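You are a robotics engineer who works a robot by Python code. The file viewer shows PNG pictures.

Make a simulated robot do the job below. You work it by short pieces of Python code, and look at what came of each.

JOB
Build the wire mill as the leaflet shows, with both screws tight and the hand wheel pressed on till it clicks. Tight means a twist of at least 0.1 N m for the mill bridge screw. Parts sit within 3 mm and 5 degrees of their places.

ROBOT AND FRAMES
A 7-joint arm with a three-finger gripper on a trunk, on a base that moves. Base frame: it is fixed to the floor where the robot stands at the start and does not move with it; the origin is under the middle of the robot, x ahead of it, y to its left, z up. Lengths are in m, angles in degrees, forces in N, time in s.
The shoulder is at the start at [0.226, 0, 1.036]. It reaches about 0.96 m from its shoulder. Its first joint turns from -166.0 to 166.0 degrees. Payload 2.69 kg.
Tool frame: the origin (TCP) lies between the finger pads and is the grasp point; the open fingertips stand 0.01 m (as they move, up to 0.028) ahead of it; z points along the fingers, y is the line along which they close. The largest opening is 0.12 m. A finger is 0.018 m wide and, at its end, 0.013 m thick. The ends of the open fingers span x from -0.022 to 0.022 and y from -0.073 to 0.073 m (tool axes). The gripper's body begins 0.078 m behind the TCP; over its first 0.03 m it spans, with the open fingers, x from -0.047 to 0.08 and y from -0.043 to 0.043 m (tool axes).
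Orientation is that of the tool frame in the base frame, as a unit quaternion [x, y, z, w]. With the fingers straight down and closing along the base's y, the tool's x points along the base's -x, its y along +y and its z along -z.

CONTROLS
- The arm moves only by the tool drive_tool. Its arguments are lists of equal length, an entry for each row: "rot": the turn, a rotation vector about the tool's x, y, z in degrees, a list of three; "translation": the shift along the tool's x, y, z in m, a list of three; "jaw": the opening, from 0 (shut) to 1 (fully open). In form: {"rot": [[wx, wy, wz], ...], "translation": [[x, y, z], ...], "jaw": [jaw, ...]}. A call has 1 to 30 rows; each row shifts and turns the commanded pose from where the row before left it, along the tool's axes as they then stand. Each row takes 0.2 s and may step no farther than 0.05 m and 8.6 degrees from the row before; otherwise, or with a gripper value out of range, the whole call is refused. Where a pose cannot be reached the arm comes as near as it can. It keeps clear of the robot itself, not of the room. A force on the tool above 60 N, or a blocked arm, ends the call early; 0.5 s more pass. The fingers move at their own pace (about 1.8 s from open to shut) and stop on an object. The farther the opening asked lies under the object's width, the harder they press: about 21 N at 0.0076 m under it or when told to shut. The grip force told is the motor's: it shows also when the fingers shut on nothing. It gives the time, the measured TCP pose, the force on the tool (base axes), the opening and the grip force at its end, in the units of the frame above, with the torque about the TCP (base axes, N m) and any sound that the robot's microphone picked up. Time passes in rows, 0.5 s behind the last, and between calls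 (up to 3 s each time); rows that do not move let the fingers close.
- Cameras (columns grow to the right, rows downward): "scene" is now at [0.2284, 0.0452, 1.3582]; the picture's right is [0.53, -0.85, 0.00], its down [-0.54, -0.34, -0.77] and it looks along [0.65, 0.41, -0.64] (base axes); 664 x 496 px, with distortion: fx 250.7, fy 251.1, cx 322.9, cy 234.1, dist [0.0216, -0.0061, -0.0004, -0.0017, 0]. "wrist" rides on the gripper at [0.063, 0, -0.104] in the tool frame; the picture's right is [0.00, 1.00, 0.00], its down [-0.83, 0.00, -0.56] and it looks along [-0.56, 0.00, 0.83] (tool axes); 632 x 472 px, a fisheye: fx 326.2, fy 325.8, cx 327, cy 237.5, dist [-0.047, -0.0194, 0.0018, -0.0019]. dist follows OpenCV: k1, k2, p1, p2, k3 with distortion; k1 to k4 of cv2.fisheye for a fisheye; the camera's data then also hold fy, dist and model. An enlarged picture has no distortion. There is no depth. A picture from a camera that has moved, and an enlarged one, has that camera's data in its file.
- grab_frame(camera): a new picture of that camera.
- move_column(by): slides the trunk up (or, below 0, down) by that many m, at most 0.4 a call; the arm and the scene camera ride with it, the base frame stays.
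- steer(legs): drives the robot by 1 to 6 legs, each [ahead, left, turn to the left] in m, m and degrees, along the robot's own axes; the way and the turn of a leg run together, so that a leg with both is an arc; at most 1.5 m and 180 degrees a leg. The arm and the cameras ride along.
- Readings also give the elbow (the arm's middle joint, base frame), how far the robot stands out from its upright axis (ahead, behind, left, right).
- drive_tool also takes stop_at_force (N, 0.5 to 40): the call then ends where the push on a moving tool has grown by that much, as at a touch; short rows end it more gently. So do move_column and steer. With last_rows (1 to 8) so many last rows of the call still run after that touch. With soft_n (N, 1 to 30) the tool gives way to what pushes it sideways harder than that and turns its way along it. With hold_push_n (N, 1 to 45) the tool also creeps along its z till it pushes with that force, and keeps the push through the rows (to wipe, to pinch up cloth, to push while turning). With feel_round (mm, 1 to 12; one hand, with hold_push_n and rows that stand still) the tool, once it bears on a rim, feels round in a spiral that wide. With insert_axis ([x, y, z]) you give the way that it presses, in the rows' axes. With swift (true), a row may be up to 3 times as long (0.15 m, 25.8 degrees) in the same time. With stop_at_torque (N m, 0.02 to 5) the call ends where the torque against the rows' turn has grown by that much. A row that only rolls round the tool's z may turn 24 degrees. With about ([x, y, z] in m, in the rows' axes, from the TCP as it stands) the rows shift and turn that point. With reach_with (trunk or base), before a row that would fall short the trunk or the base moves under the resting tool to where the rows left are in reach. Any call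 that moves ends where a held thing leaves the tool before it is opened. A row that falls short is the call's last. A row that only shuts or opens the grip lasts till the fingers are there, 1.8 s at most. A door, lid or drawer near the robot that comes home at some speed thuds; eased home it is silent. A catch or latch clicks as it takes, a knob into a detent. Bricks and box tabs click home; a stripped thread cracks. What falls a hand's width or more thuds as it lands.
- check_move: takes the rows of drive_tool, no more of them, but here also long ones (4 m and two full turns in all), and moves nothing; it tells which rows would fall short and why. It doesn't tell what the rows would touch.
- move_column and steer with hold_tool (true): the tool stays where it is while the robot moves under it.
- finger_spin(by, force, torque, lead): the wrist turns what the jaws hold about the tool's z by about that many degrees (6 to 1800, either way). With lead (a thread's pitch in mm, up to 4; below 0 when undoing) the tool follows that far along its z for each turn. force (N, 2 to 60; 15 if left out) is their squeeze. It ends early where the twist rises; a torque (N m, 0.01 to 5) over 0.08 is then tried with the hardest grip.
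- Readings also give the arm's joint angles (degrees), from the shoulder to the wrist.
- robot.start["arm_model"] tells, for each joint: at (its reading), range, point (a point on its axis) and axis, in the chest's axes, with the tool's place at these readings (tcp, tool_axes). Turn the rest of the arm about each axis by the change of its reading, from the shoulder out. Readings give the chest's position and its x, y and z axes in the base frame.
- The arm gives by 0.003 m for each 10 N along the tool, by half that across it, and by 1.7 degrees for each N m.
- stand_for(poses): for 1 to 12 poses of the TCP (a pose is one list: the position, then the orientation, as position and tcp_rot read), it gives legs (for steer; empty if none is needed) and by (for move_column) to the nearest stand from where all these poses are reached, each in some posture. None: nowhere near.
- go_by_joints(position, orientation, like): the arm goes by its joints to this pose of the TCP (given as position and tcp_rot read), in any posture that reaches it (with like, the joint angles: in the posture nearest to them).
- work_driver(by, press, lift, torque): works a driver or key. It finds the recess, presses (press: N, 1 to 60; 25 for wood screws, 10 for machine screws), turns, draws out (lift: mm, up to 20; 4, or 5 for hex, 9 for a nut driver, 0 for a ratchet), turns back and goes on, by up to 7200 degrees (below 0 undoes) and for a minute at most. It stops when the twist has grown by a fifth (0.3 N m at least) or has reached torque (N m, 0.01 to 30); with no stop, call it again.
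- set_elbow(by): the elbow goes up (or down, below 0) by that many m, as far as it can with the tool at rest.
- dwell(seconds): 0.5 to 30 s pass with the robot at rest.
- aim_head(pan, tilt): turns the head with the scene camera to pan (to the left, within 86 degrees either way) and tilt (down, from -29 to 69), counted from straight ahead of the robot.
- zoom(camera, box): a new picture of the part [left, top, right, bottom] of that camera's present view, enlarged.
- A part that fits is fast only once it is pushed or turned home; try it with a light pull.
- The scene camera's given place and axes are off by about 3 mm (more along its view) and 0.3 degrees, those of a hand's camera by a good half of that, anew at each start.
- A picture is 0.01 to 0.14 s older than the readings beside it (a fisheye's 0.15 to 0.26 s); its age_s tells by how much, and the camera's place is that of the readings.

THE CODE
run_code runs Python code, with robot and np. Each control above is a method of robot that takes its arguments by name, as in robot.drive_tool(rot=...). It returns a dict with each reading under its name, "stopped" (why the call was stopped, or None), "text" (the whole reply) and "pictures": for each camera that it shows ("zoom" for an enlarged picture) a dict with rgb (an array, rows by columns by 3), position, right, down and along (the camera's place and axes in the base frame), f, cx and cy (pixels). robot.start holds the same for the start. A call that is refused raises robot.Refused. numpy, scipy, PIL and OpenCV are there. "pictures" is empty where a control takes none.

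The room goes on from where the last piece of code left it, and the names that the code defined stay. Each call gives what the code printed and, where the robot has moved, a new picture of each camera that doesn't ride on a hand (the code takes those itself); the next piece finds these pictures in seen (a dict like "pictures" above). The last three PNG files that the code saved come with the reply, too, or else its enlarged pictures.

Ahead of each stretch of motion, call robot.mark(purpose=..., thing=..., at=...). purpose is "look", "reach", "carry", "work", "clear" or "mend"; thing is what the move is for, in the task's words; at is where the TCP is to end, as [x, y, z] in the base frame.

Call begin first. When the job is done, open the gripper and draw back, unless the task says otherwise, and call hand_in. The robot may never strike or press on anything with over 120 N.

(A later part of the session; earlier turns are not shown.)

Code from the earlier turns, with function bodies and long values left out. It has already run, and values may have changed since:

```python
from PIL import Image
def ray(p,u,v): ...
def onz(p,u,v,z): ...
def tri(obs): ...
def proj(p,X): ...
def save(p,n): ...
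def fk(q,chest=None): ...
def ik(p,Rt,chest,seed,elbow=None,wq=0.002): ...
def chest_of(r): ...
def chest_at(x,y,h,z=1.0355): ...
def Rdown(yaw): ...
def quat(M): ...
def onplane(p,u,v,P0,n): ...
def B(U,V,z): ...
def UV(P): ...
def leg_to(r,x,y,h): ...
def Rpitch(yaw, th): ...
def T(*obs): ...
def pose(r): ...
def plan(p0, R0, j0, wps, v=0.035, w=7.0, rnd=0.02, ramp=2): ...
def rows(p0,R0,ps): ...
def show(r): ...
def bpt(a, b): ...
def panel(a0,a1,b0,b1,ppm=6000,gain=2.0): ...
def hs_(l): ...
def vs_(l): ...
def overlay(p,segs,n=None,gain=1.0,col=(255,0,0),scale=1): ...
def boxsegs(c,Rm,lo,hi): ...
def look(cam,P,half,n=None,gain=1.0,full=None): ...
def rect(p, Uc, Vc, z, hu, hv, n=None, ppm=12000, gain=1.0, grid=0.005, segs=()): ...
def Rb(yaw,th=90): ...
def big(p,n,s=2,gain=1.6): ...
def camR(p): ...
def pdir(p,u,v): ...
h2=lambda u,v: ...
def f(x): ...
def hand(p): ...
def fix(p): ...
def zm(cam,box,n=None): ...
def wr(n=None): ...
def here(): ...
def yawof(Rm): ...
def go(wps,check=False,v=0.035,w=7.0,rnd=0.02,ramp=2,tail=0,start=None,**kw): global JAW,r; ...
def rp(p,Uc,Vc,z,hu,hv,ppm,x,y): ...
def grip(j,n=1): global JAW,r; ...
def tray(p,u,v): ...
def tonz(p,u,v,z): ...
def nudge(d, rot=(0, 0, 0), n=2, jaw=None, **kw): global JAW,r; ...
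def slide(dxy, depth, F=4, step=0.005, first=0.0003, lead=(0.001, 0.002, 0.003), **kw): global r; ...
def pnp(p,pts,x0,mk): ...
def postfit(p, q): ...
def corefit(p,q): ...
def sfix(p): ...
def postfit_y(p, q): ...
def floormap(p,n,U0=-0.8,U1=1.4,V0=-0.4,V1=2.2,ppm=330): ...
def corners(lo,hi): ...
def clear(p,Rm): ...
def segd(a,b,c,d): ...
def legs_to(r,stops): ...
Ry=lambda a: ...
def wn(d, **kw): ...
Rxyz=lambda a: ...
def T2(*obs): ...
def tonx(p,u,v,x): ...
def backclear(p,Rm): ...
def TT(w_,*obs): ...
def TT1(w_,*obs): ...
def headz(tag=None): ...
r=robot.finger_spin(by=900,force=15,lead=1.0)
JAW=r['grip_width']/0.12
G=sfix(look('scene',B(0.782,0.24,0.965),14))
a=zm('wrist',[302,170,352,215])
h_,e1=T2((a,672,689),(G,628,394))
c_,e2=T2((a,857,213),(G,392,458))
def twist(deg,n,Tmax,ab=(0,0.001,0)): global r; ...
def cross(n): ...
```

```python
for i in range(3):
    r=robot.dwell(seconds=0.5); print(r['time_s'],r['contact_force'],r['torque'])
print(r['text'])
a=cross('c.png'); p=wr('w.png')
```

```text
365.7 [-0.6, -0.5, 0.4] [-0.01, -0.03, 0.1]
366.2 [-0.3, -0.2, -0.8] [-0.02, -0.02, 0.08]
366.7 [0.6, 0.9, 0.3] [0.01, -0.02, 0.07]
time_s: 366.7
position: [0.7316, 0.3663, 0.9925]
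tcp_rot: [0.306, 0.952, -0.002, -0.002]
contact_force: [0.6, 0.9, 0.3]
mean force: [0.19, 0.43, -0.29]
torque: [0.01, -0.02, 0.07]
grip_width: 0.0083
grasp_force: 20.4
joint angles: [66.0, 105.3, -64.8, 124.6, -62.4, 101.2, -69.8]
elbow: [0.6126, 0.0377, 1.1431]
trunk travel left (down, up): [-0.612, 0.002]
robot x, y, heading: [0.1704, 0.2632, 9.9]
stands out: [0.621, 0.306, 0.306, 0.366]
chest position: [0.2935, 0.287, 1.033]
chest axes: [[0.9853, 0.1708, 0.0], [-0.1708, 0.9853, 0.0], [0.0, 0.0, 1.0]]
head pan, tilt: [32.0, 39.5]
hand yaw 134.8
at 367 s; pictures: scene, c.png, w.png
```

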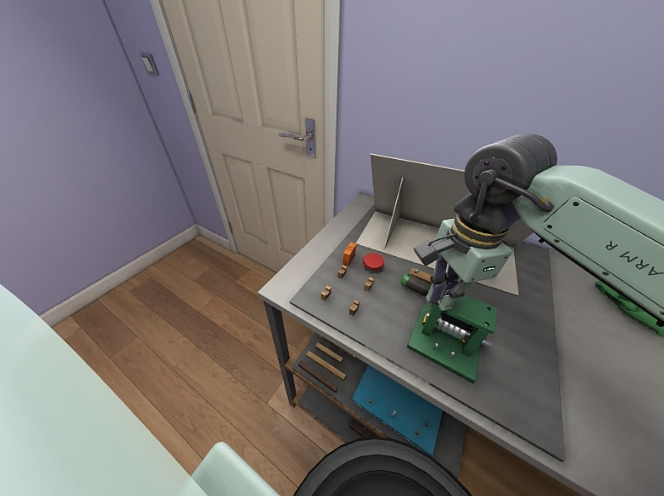

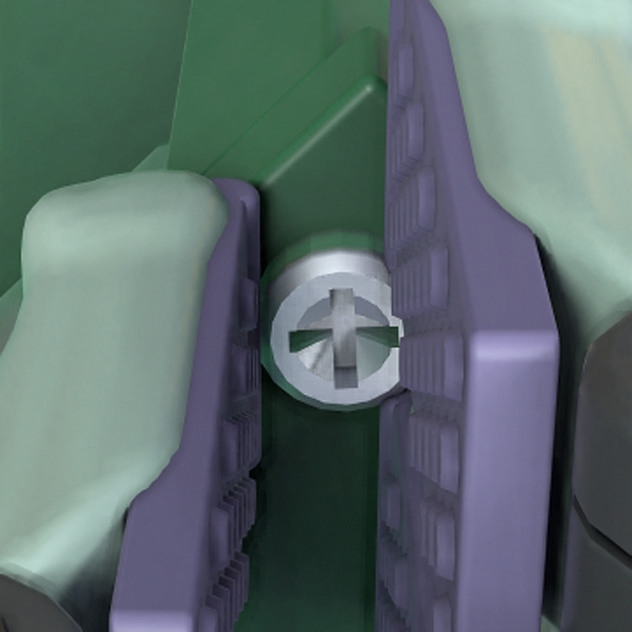

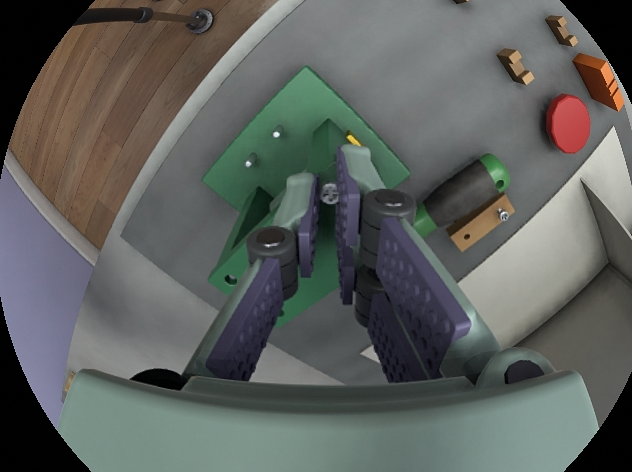

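```python
t,Rm=here();print(UV(t),yawof(Rm))
wps=[(B(0.782,0.2405,1.012),Rb(122),0.15),(B(0.835,0.275,1.012),Rb(45),0.15),(B(0.885,0.3063,0.985),Rb(3),0.15),(B(0.925,0.3063,0.945),Rb(-2),0.15),(B(0.934,0.3063,0.922),Rb(-2),0.15)]
JAW0=JAW;JAW=0.15
ps=go(wps,check=True);JAW=JAW0
for p_,R_,j_ in ps: print(UV(p_).round(3),round(yawof(R_)),backclear(p_,R_))
```

```text
[0.7805 0.2405 0.9917] 134.839695792337
24 every row is in reach
[0.781 0.24  0.995] 133 160
[0.781 0.241 1.002] 128 181
[0.783 0.241 1.01 ] 121 176
[0.787 0.244 1.012] 115 173
[0.792 0.247 1.012] 108 170
[0.796 0.25  1.012] 101 168
[0.801 0.253 1.012] 94 165
[0.806 0.256 1.012] 88 159
[0.81  0.259 1.012] 81 151
[0.815 0.262 1.012] 74 143
[0.819 0.265 1.012] 68 133
[0.824 0.268 1.012] 61 123
[0.829 0.271 1.012] 54 114
[0.834 0.274 1.012] 47 105
[0.84  0.278 1.009] 41 77
[0.848 0.283 1.005] 34 68
[0.856 0.288 1.001] 27 61
[0.864 0.293 0.996] 20 55
[0.872 0.298 0.992] 14 50
[0.881 0.303 0.987] 7 46
[0.896 0.306 0.973] 2 39
[0.917 0.306 0.95 ] -1 32
[0.929 0.306 0.932] -2 31
[0.934 0.306 0.922] -2 32
at 367 s; pictures: scene
```

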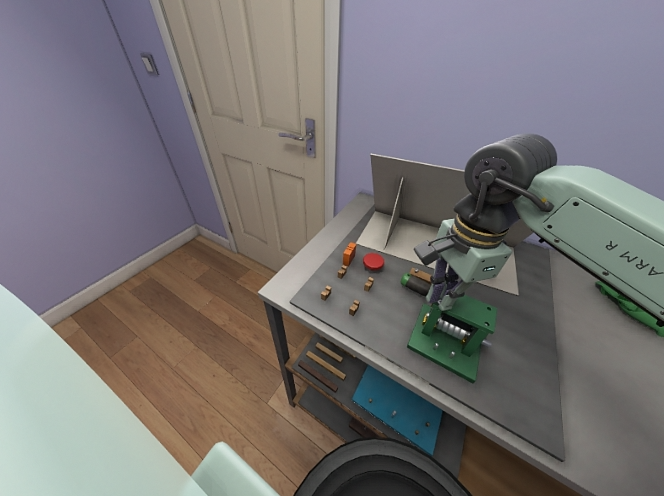

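```python
robot.mark(purpose='clear',thing='first screw',at=B(0.782,0.2405,1.012).tolist())
grip(0.15)
robot.mark(purpose='reach',thing='second screw',at=B(0.934,0.3063,0.894).tolist())
go(wps)
p=wr();big(p,'w.png',gain=1.3)
a=look('wrist',B(0.934,0.3055,0.873),40,'z.png',1.3)
im=rect(a,0.934,0.3055,0.873,0.02,0.02,'r.png',ppm=16000,gain=1.3)
```

```text
t 367.5 UVz [0.7822 0.2407 0.993 ] yaw 134.86 z [-0.005 -0.003 -1.   ] F [0.7, 1.4, 1.8] T [0.02, -0.07, -0.02] w 0.0185 0.1 q [66.0, 105.3, -64.7, 124.6, -62.4, 101.1, -69.8] elb [ 0.61  -0.064  1.143] stop None
    ['mean force: [-0.03, 0.0, 0.81]', "joints allow a turn about the tool's z of: [70.0, -110.0]"]
t 372.7 UVz [0.934  0.3044 0.9197] yaw -2.16 z [-0.006 -0.002 -1.   ] F [0.0, 0.0, 0.1] T [-0.02, -0.01, 0.0] w 0.0185 0.0 q [43.9, 106.5, -85.9, 99.5, -72.8, 91.5, 58.8] elb [0.712 0.023 1.141] stop None
    ["joints allow a turn about the tool's z of: [120.0, -230.0]"]
   cam-tcp [0.9333 0.304  0.9206] err mm [-0.7296 -2.2508 -1.3788] rot err [-0.12  0.34 -0.23]
at 373 s; pictures: scene, w.png, z.png, r.png
```

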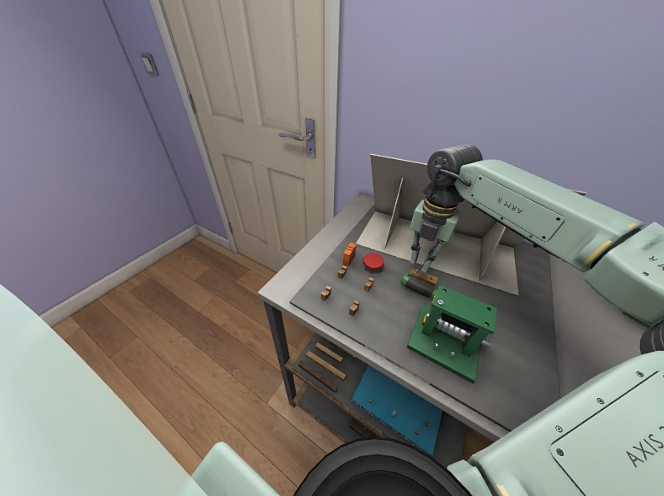

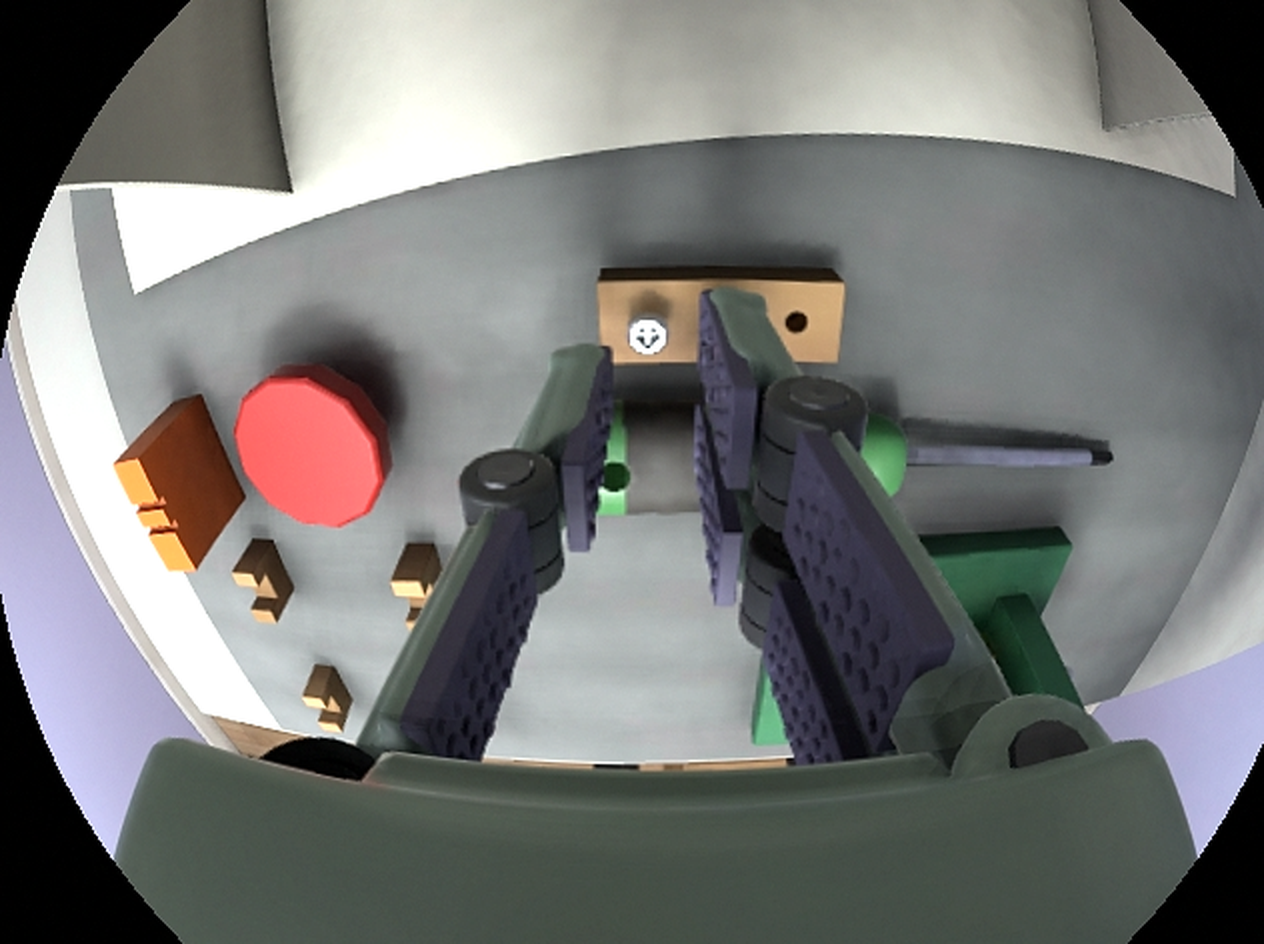

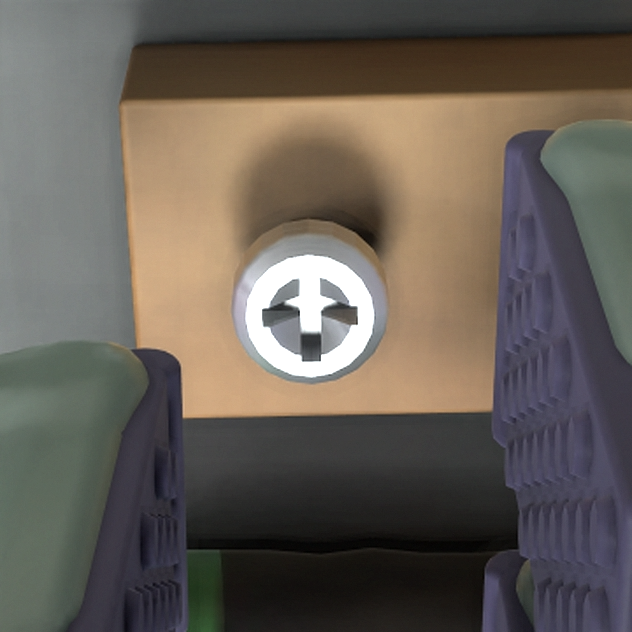

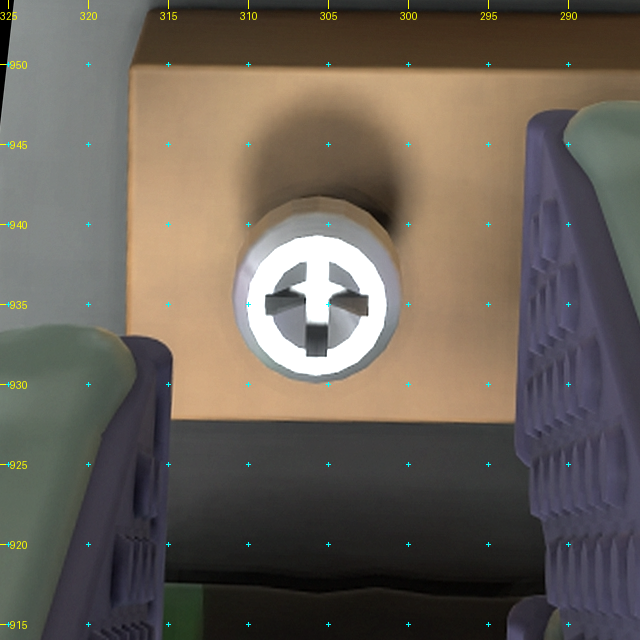

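```python
pH=wr()
tipA=zm('wrist',[520,205,570,250]);Image.fromarray(np.clip(tipA['rgb']*1.8,0,255).astype(np.uint8)).save('a.png')
whA=zm('wrist',[105,170,210,275],'b.png')
gA=zm('wrist',[40,190,145,295],'c.png')
```

```text
at 373 s; pictures: a.png, b.png, c.png
```

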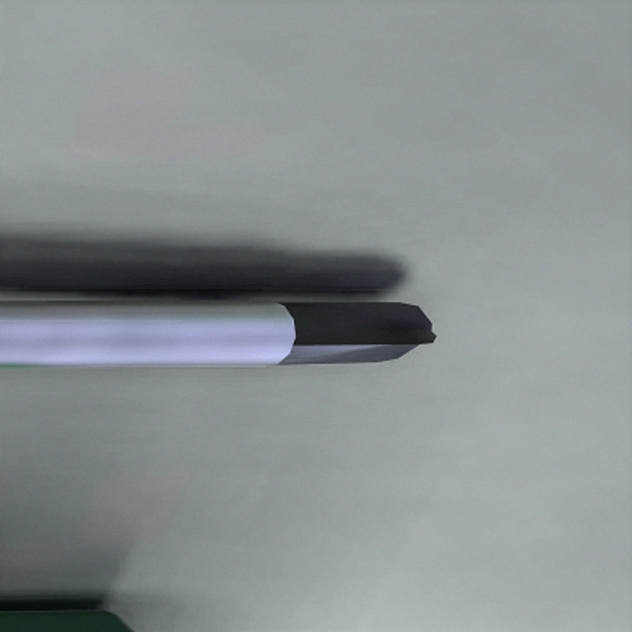

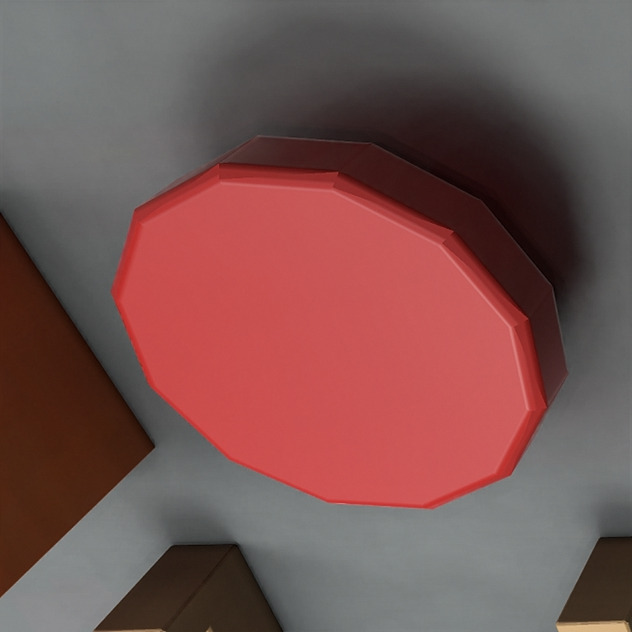

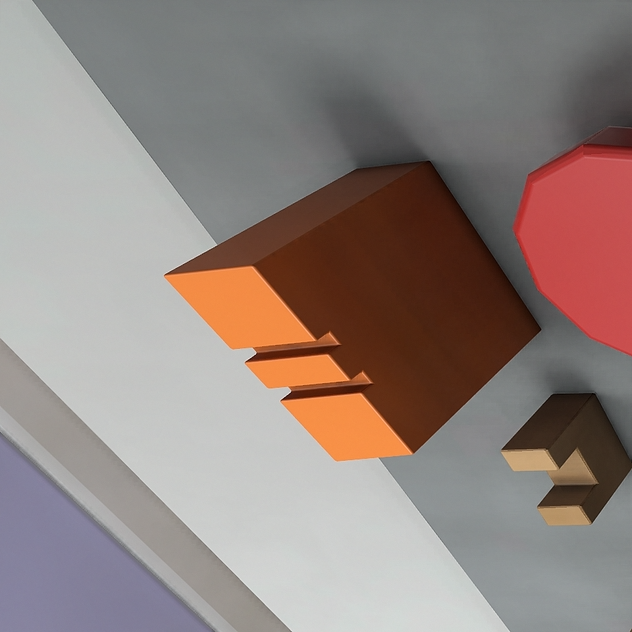

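```python
t,Rm=here();print(UV(t))
d=Rm.T@(B(0.935,0.3065,0.9)-t);print(d)
dxy=Rm.T@B(0.935-UV(t)[0],0.3063-UV(t)[1],0)
slide(dxy[:2],UV(t)[2]-0.894,F=5,first=0.004,lead=(0.005,0.005,0.005),step=0.004)
a=look('wrist',B(0.935,0.3057,0.873),40,'z.png',1.3)
im=rect(a,0.935,0.3057,0.873,0.02,0.02,'r.png',ppm=16000,gain=1.3)
s=look('scene',B(0.935,0.3057,0.873),22,'s.png',1.5)
```

```text
[0.9333 0.304  0.9206]
[ 0.0018 -0.0025  0.0206]
t 374.3 UVz [0.9361 0.3074 0.8964] yaw -2.05 z [-0.004 -0.002 -1.   ] F [-0.7, 0.3, 0.2] T [0.02, 0.01, -0.02] w 0.0185 0.1 q [43.4, 104.9, -88.2, 100.2, -75.0, 89.4, 59.4] elb [0.716 0.024 1.127] stop None
    ["joints allow a turn about the tool's z of: [120.0, -230.0]"]
   cam-tcp [0.9358 0.3075 0.8947] -2.01 [-0.0038 -0.0036 -1.    ]
at 374 s; pictures: scene, z.png, r.png, s.png
```

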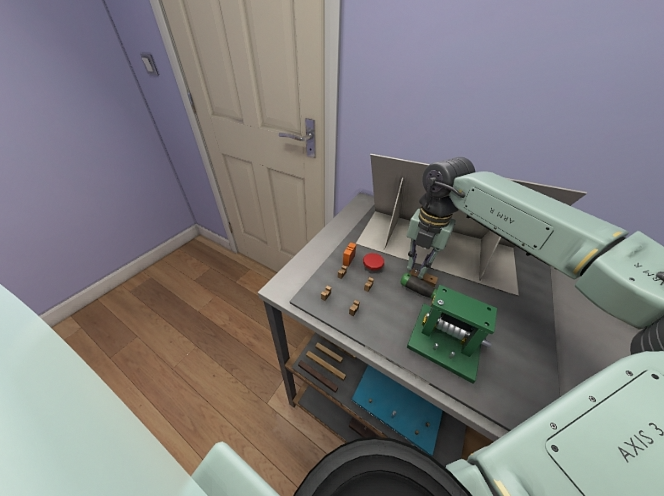

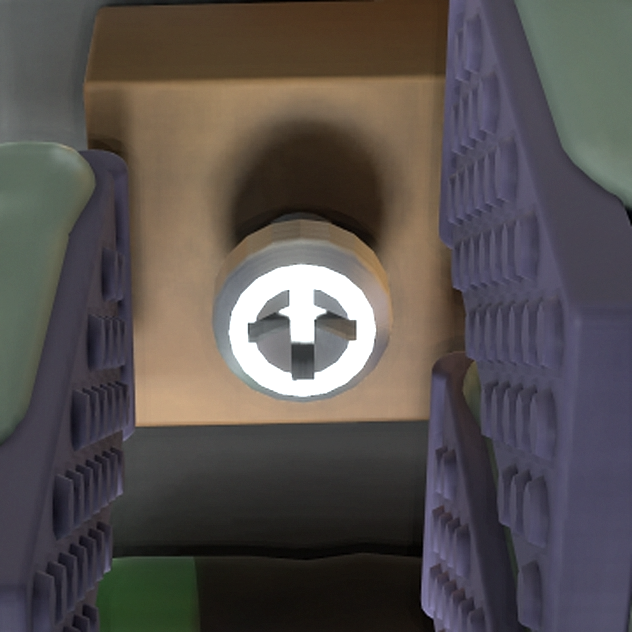

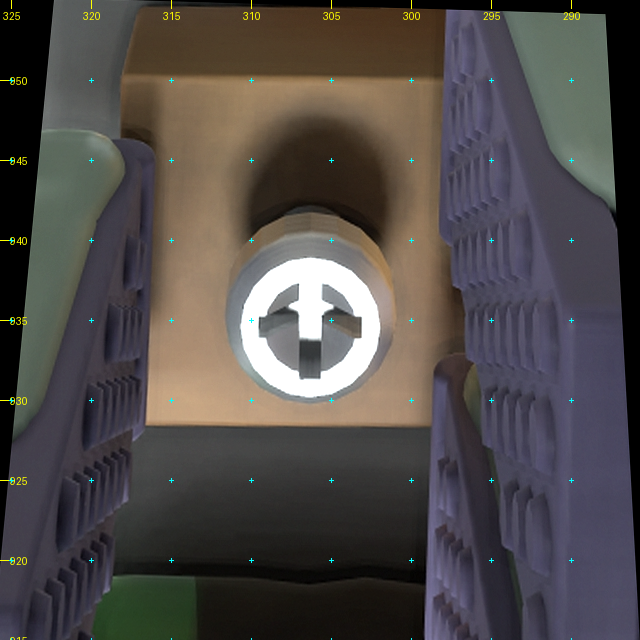

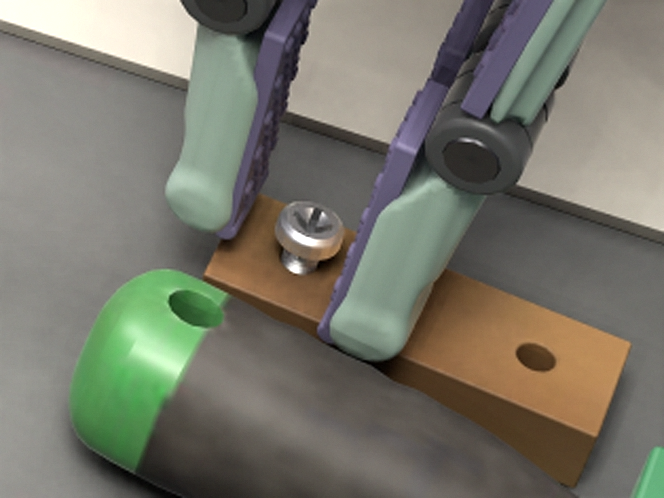

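```python
for zt in (0.020,0.0215,0.023):
    c=tonz(a,302.5,331,zt);l=tonz(a,230,331,zt);rr=tonz(a,376,331,zt);print(zt,c*1000,(rr-l)[1]*1000)
print('groove edges at tip', tonz(a,445,240,0.0265)*1000, tonz(a,435,360,0.0265)*1000,'single',tonz(a,128,160,0.0265)*1000,tonz(a,134,435,0.0265)*1000)
sp=sfix(s)
print(TT1(a,(a,302.5,331),(sp,309,219)))
```

```text
0.02 [-0.2643  1.1301 20.    ] 8.54239665198413
0.0215 [-1.0166  1.1509 21.5   ] 8.645511930986334
0.023 [-1.7688  1.1717 23.    ] 8.748627209988541
groove edges at tip [ 2.6063  9.7172 26.5   ] [-5.4678  9.4639 26.5   ] single [ 7.5969 -9.1974 26.5   ] [-10.9007  -9.3584  26.5   ]
(array([-0.6067,  0.4754, 20.5635]), [0.0007, 0.0007])
at 374 s; pictures: none, as the robot has not moved
```

```python
grip(0.0)
a=zm('wrist',[290,150,365,225],'z.png')
robot.mark(purpose='carry',thing='second screw',at=B(0.8168,0.165,0.9955).tolist())
t,Rm=here();u=UV(t)
go([(B(u[0],u[1],0.922),Rm,0.0)],v=0.008,ramp=2)
b=zm('wrist',[290,150,365,225],'z2.png')
s=look('scene',B(0.935,0.3057,0.89),22,'s.png',1.5)
```

```text
t 375.1 UVz [0.9361 0.3073 0.8964] yaw -2.05 z [-0.004 -0.002 -1.   ] F [-0.7, -0.6, 0.0] T [-0.02, 0.0, -0.02] w 0.0091 20.7 q [43.4, 104.9, -88.2, 100.2, -75.0, 89.4, 59.3] elb [0.712 0.024 1.124] stop None
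    ['mean force: [0.09, -0.22, 0.28]', "joints allow a turn about the tool's z of: [120.0, -230.0]"]
t 376.6 UVz [0.9356 0.3073 0.9213] yaw -2.05 z [-0.004 -0.002 -1.   ] F [0.1, 0.3, 0.5] T [0.0, 0.0, -0.01] w 0.0091 20.5 q [43.3, 106.7, -86.1, 99.0, -72.8, 91.4, 58.8] elb [0.711 0.027 1.137] stop None
    ["joints allow a turn about the tool's z of: [120.0, -230.0]"]
   cam-tcp [0.9359 0.3079 0.9218] err mm [ 0.1173  0.4648 -0.232 ] rot err [ 0.04 -0.02 -0.01]
at 377 s; pictures: scene, z.png, z2.png, s.png
```

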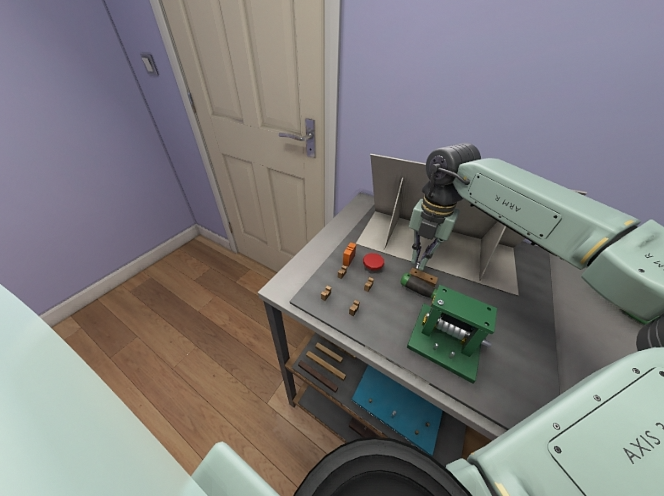

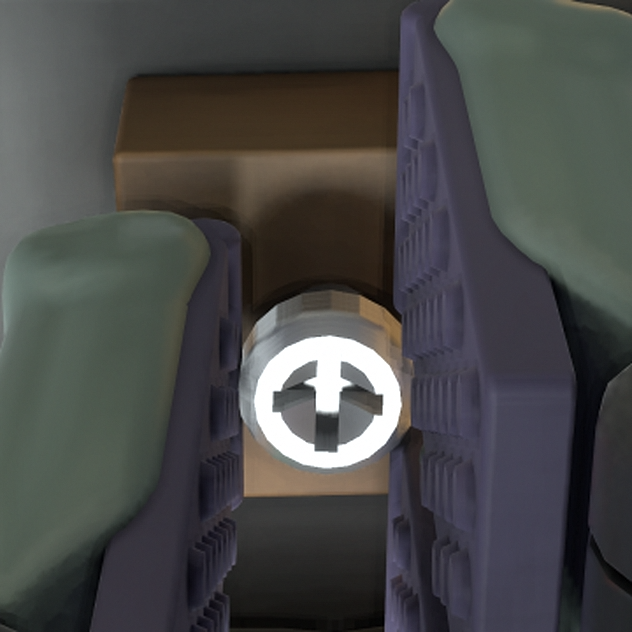

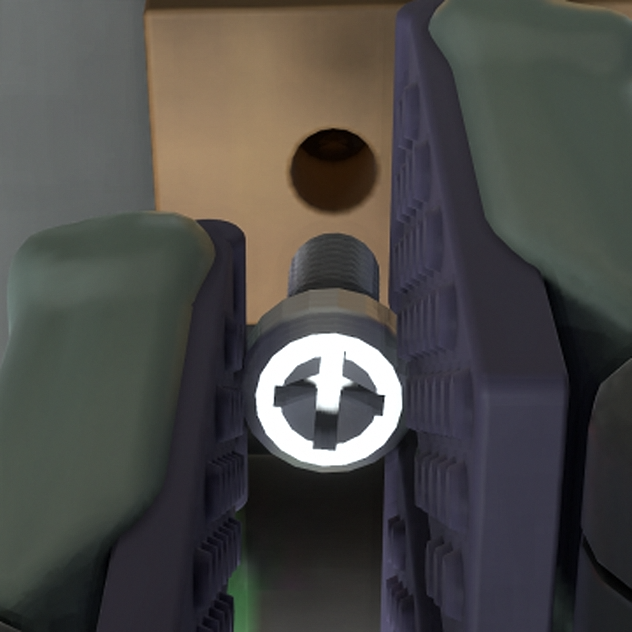

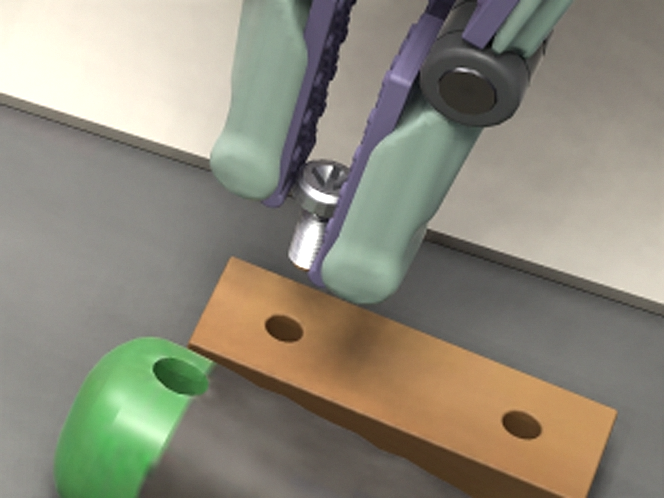

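```python
wps=[(B(0.925,0.305,0.945),Rb(-2),0.0),(B(0.895,0.275,0.98),Rb(-2),0.0),(B(0.855,0.21,1.022),Rb(-2),0.0),(B(0.8175,0.166,1.024),Rb(-2),0.0),(B(0.8172,0.1655,1.011),Rb(-2),0.0)]
ps=go(wps,check=True,v=0.028,rnd=0.01)
for p_,R_,j_ in ps: print(UV(p_).round(3),round(yawof(R_)),backclear(p_,R_))
go(wps,v=0.028,rnd=0.01)
b=zm('wrist',[290,140,365,215]);Image.fromarray(np.clip(b['rgb']*1.4,0,255).astype(np.uint8)).save('z2.png')
s=look('scene',B(0.8168,0.1643,0.97),18,'s.png',1.5)
im=rect(b,0.8168,0.1643,0.9645,0.015,0.015,'r.png',ppm=20000,gain=1.4)
```

```text
11 every row is in reach
[0.932 0.307 0.93 ] -2 30
[0.924 0.303 0.944] -2 29
[0.91  0.29  0.962] -2 33
[0.896 0.275 0.979] -2 38
[0.883 0.256 0.992] -2 44
[0.871 0.236 1.005] -2 49
[0.859 0.217 1.017] -2 78
[0.843 0.196 1.023] -2 90
[0.827 0.177 1.023] -2 106
[0.819 0.167 1.018] -2 116
[0.817 0.166 1.011] -2 121
t 379.3 UVz [0.8159 0.1652 1.0096] yaw -2.05 z [ 0.006  0.002 -1.   ] F [-0.2, 0.5, -0.1] T [-0.02, 0.0, 0.0] w 0.0091 21.1 q [73.8, 108.2, -67.1, 116.4, -63.2, 100.9, 51.3] elb [ 0.562 -0.08   1.159] stop None
    ["joints allow a turn about the tool's z of: [40.0, -230.0]"]
   cam-tcp [0.8166 0.1649 1.0094] err mm [-0.5768 -0.6338 -1.6043] rot err [ 0.09 -0.21 -0.04]
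at 379 s; pictures: scene, z2.png, s.png, r.png
```

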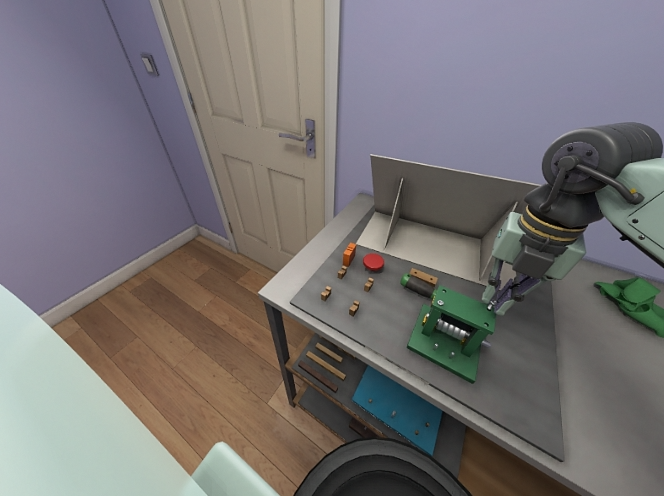

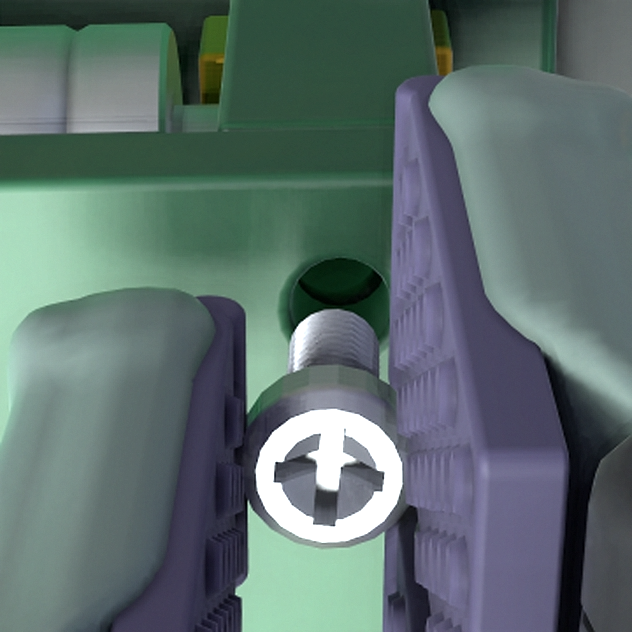

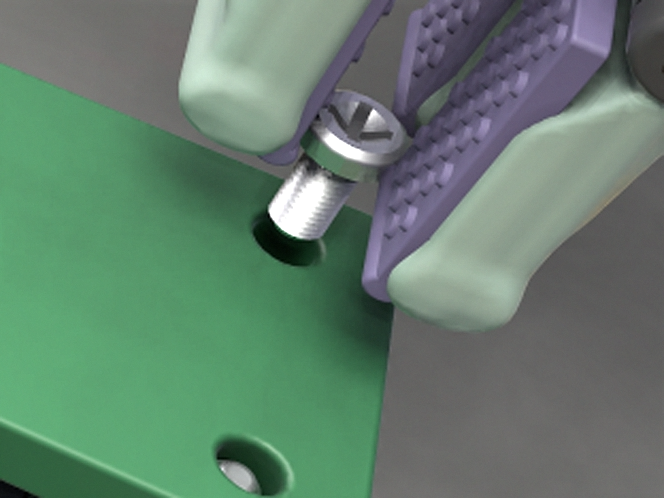

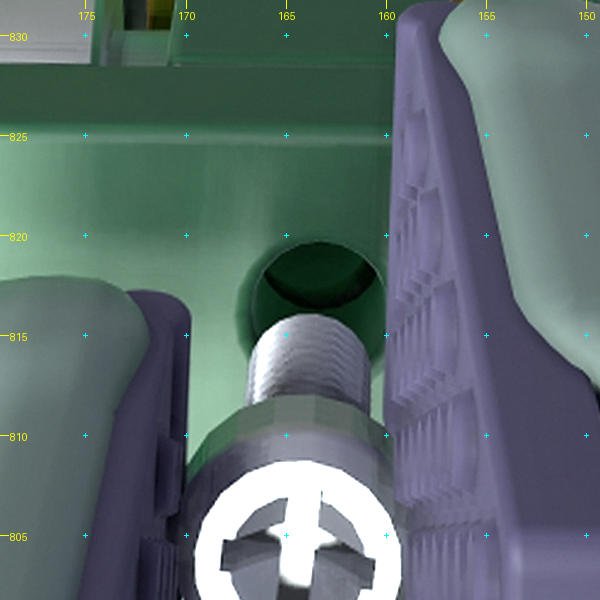

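```python
sp=sfix(s)
tip=TT1(b,(b,334,351),(sp,297,220));hole=TT1(b,(b,340,304),(sp,289,239));head=TT1(b,(b,329,475),(sp,358,119))
print(tip,hole,head)
for zt in (0.038,0.040):print(tonz(b,334,309,zt)*1000,tonz(b,289,355,zt)*1000,tonz(b,379,355,zt)*1000)
for zt in (0.0435,0.045):print(tonz(b,340,257,zt)*1000,tonz(b,289,304,zt)*1000)
```

```text
(array([-1.5436,  0.6959, 40.2002]), [0.0005, 0.0005]) (array([-0.2749,  1.2985, 44.9708]), [0.0003, 0.0003]) (array([-1.1298,  0.0608, 21.4205]), [0.0007, 0.0007])
[ 2.2368  1.1009 38.    ] [-0.9675 -1.7887 38.    ] [-0.9298  4.063  38.    ]
[ 1.3959  1.1247 40.    ] [-1.8534 -1.8055 40.    ] [-1.8152  4.1284 40.    ]
[ 3.5761  1.5202 43.5   ] [ 0.26   -1.8378 43.5   ]
[ 2.9825  1.5416 45.    ] [-0.3673 -1.8505 45.    ]
at 379 s; pictures: none, as the robot has not moved
```

```python
slide((0.0013,0.0004),0.0135,F=4,first=0.001,lead=(0.001,0.002,0.002),step=0.0015)
b=zm('wrist',[290,140,365,215]);Image.fromarray(np.clip(b['rgb']*1.4,0,255).astype(np.uint8)).save('z2.png')
s=look('scene',B(0.8168,0.1643,0.97),18,'s.png',1.5)
```

```text
t 382.0 UVz [0.8181 0.1653 0.997 ] yaw -2.05 z [ 0.004  0.002 -1.   ] F [-2.5, 1.4, 0.3] T [0.06, 0.06, 0.01] w 0.0091 20.8 q [73.9, 107.3, -68.5, 117.2, -64.5, 99.9, 51.3] elb [ 0.566 -0.081  1.155] stop stopped in row 9: the force on the tool changed by as much as was asked; the commanded pose now lies on the row's line, as far along as the tool got
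    ["joints allow a turn about the tool's z of: [50.0, -230.0]", "stopped in row 9: the force on the tool changed by as much as was asked; the commanded pose now lies on the row's line, as far along as the tool got"]
   cam-tcp [0.8175 0.165  0.9972] -2.18 [ 0.0022  0.0035 -1.    ]
at 382 s; pictures: scene, z2.png, s.png
```

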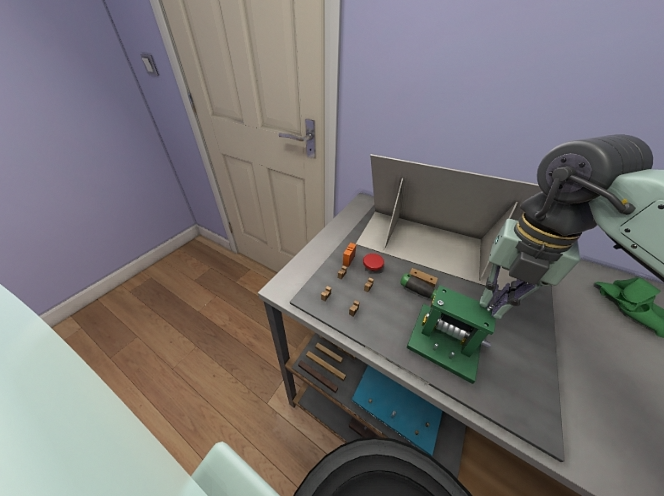

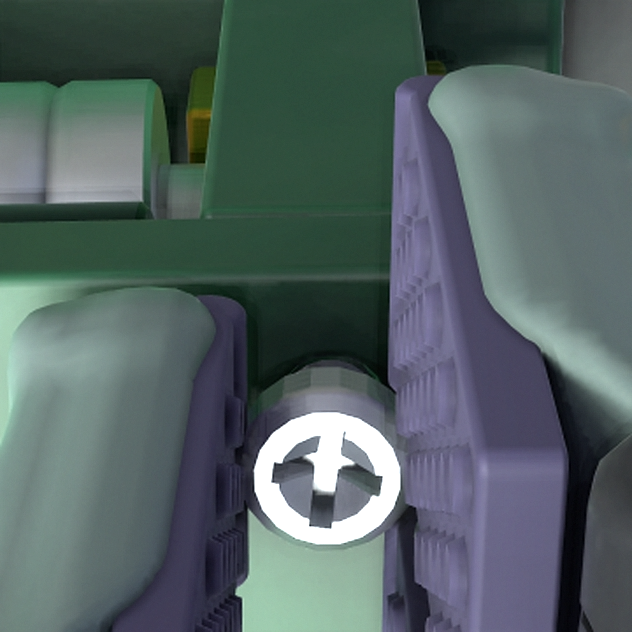

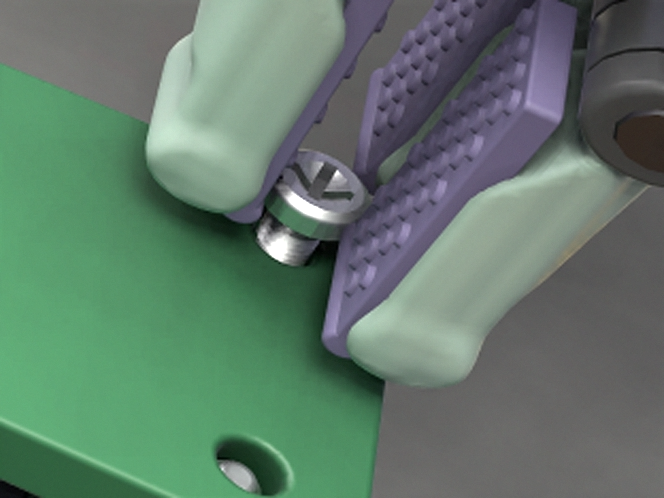

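```python
robot.mark(purpose='work',thing='second screw',at=B(0.8172,0.165,0.9925).tolist())
r=robot.finger_spin(by=810,force=15,lead=1.0);JAW=r['grip_width']/0.12;show(r)
b=zm('wrist',[290,140,365,215]);Image.fromarray(np.clip(b['rgb']*1.4,0,255).astype(np.uint8)).save('z2.png')
s=look('scene',B(0.8168,0.1643,0.97),18,'s.png',1.5)
print(UV(b['tcp']),yawof(b['Rt']))
```

```text
t 443.6 UVz [0.8163 0.1643 0.9944] yaw 159.94 z [ 0.012 -0.001 -1.   ] F [-0.3, 0.3, 0.5] T [0.05, -0.01, -0.01] w 0.0143 0.1 q [67.0, 92.5, -59.3, 117.8, -72.9, 115.2, -104.3] elb [ 0.609 -0.083  1.067] stop None
    ['mean force: [-0.49, -0.49, 0.29]', 'fingers rolled: 739.0', 'strokes: 6']
[0.8142 0.1645 0.9931] 159.81613698356048
at 444 s; pictures: scene, z2.png, s.png
```

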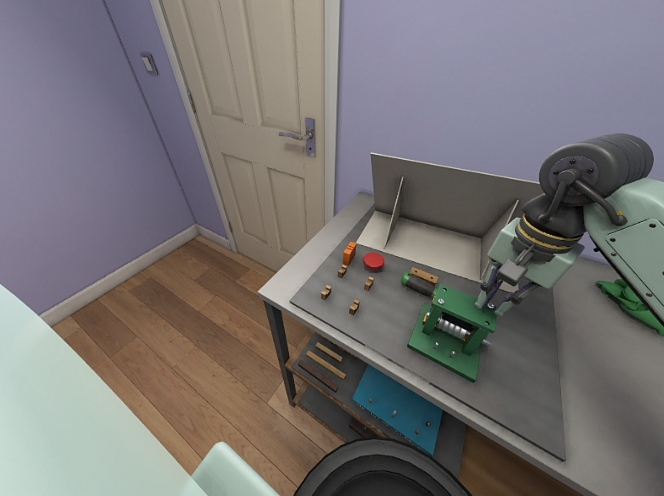

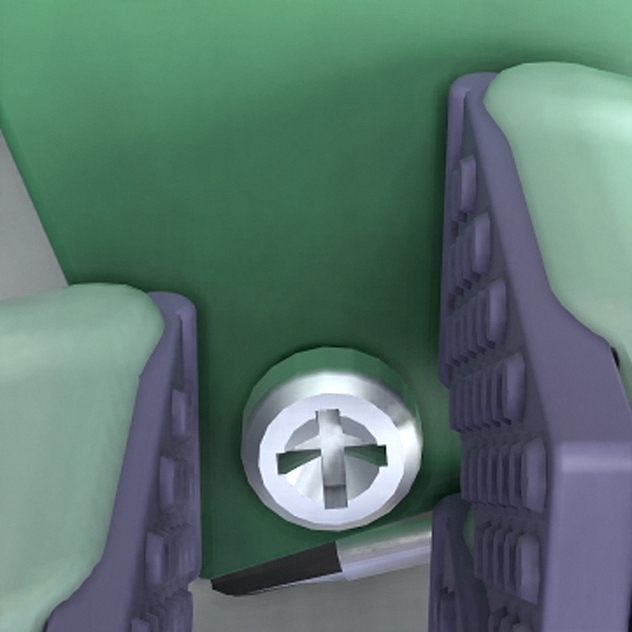

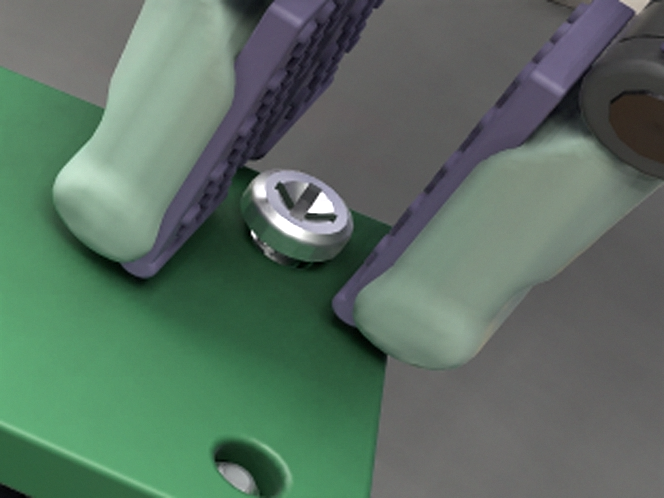

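```python
sp=sfix(s)
print(T((b,332,459),(sp,306,201)),TT1(b,(b,332,459),(sp,306,201)))
def zalong(sp,u,v,U,V):
    zs=np.arange(0.96,0.99,0.0001);pp=proj(sp,np.array([B(U,V,z) for z in zs]));d=np.hypot(pp[:,0]-u,pp[:,1]-v);return zs[d.argmin()],d.min()
h0=UV(onz(sp,289,239,0.9645));print(h0)
print(zalong(sp,306,201,h0[0],h0[1]),zalong(sp,320,181,h0[0],h0[1]),zalong(sp,358,119,h0[0],h0[1]))
```

```text
(array([0.8133, 0.1657, 0.9752]), [0.0001, 0.0001]) (array([ 1.5163,  0.7928, 17.9033]), [0.0001, 0.0001])
[0.817  0.1637 0.9645]
(np.float64(0.9710999999999987), np.float64(8.434783971920139)) (np.float64(0.9749999999999983), np.float64(8.754956415704298)) (np.float64(0.9863999999999971), np.float64(14.124526841714733))
at 444 s; pictures: none, as the robot has not moved
```

```python
r=robot.finger_spin(by=810,force=15,lead=0.3);JAW=r['grip_width']/0.12;show(r)
b=zm('wrist',[290,140,365,215]);Image.fromarray(np.clip(b['rgb']*1.4,0,255).astype(np.uint8)).save('z2.png')
s=look('scene',B(0.8168,0.1643,0.97),18,'s.png',1.5)
print(UV(b['tcp']),yawof(b['Rt']))
```

```text
t 507.8 UVz [0.8171 0.163  0.9915] yaw -170.86 z [ 0.016 -0.001 -1.   ] F [1.0, 0.4, 0.3] T [0.02, -0.02, -0.04] w 0.0148 0.0 q [67.5, 92.8, -60.3, 118.2, -73.2, 114.1, -133.9] elb [ 0.603 -0.084  1.069] stop None
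    ['mean force: [0.4, -0.56, -0.01]', 'fingers rolled: 810.0', 'strokes: 8']
[0.8154 0.1652 0.9922] -170.82178455699224
at 508 s; pictures: scene, z2.png, s.png
```

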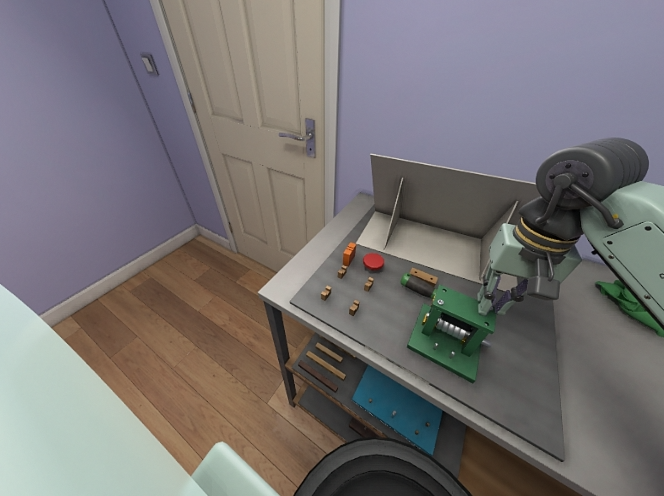

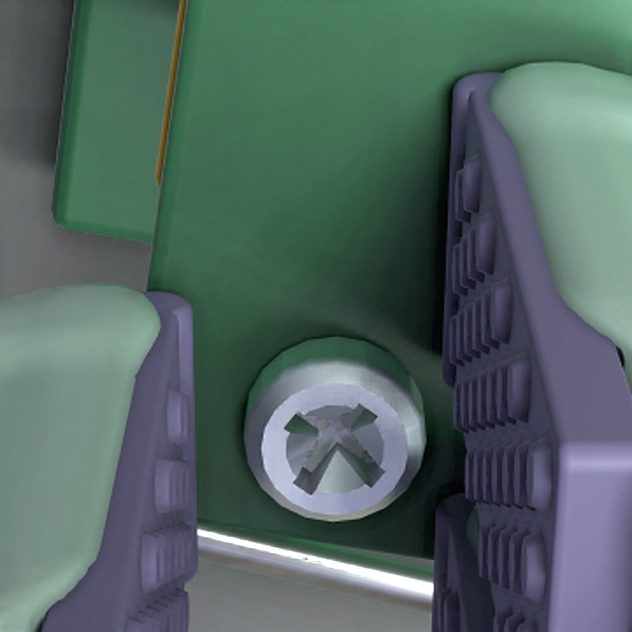

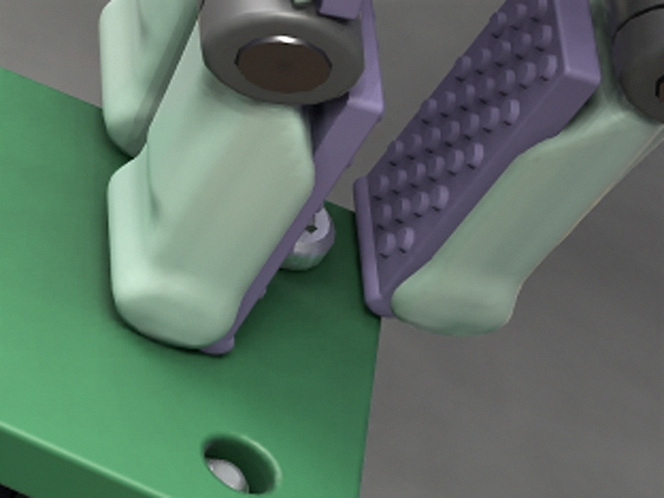

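```python
s2=look('scene',B(0.79,0.2,0.92),62,'s.png',1.5);sp2=sfix(s2)
segs=[[B(0.7818,0.2403,0.968)],[B(0.7515,0.2172,0.883)],[B(0.7515,0.187,0.883)],[B(0.8168,0.1643,0.968)],[B(0.7818,0.1643,0.9645)],[B(0.8168,0.2403,0.9645)]]
overlay(sp2,segs,'s.png',1.5,scale=2)
print(r['chest position'],r['robot x, y, heading'])
```

```text
[0.2933, 0.2872, 1.0341] [0.1704, 0.2632, 9.9]
at 508 s; pictures: s.png
```

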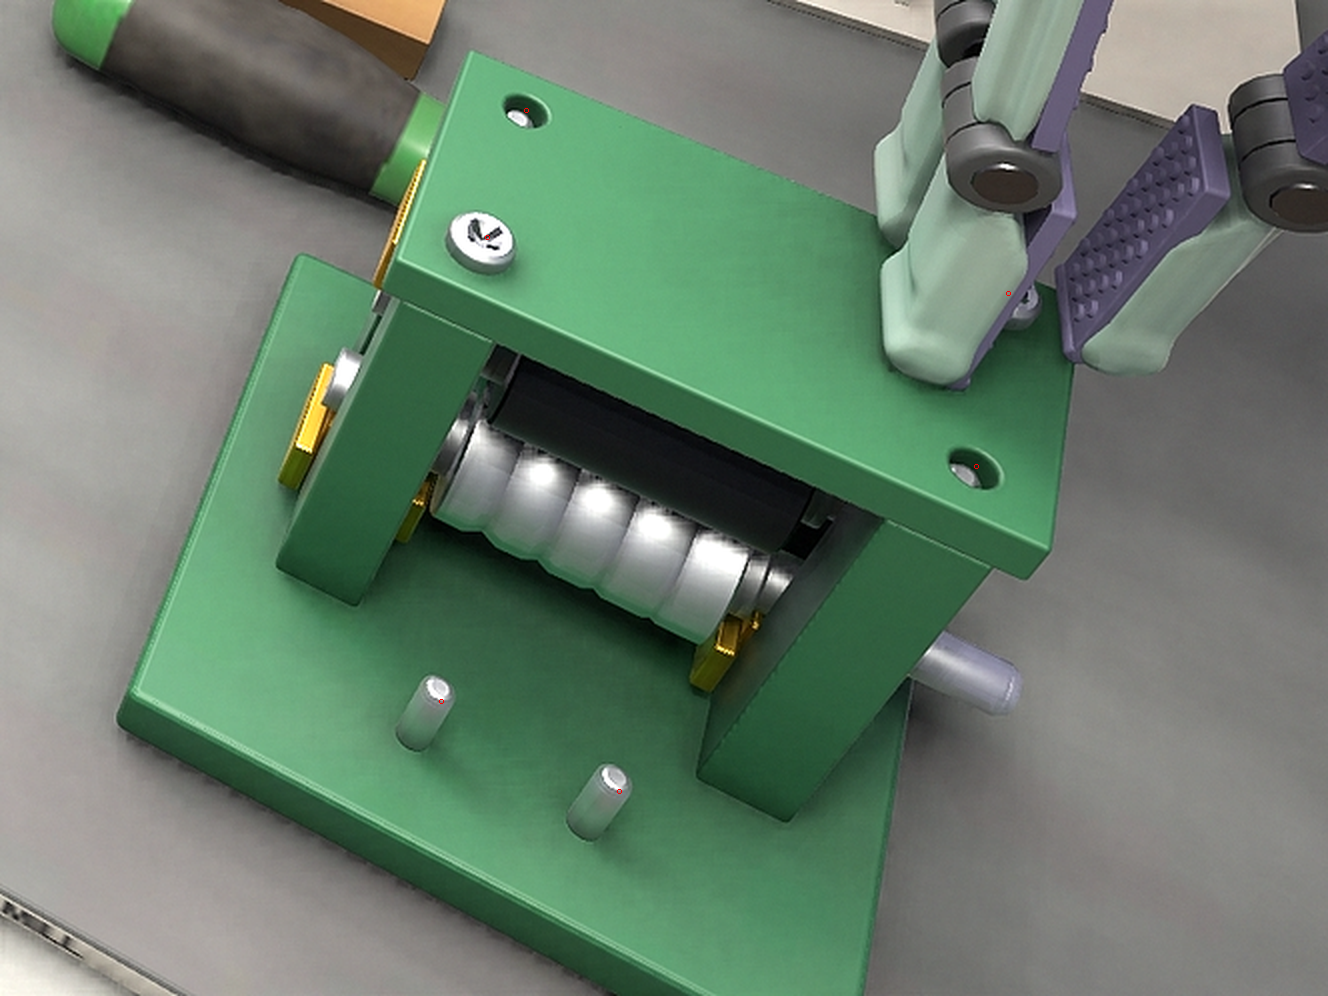

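```python
wn((0,0,0.001),n=1)
r=robot.finger_spin(by=630,force=15,lead=0.1);JAW=r['grip_width']/0.12;show(r)
b=zm('wrist',[290,140,365,215]);Image.fromarray(np.clip(b['rgb']*1.4,0,255).astype(np.uint8)).save('z2.png')
s=look('scene',B(0.8168,0.1643,0.97),18,'s.png',1.5)
print(UV(b['tcp']),yawof(b['Rt']))
```

```text
t 508.5 UVz [0.8184 0.1641 0.9918] yaw -170.86 z [ 0.016 -0.001 -1.   ] F [-0.2, 0.1, 0.6] T [-0.02, 0.03, 0.01] w 0.0148 0.0 q [68.1, 94.0, -61.1, 118.3, -72.7, 112.7, -134.3] elb [ 0.6   -0.084  1.077] stop None
    ["joints allow a turn about the tool's z of: [150.0, -30.0]"]
   cam-tcp [0.8158 0.1638 0.9924] -170.74 [ 0.0149 -0.003  -0.9999]
t 544.6 UVz [0.8163 0.1635 0.9914] yaw 130.26 z [ 0.008 -0.007 -1.   ] F [0.4, -0.2, 0.7] T [-0.01, 0.01, 0.04] w 0.0144 0.0 q [70.8, 99.6, -64.3, 118.0, -69.1, 107.5, -77.4] elb [ 0.584 -0.086  1.108] stop it turns too hard, or the strokes slip, at about 0.15 N m
    ['mean force: [-0.19, -0.04, 0.62]', 'fingers rolled: 284.0', 'strokes: 5', 'stopped: it turns too hard, or the strokes slip, at about 0.15 N m']
[0.8141 0.1646 0.9934] 130.3401944901421
at 545 s; pictures: scene, z2.png, s.png
```

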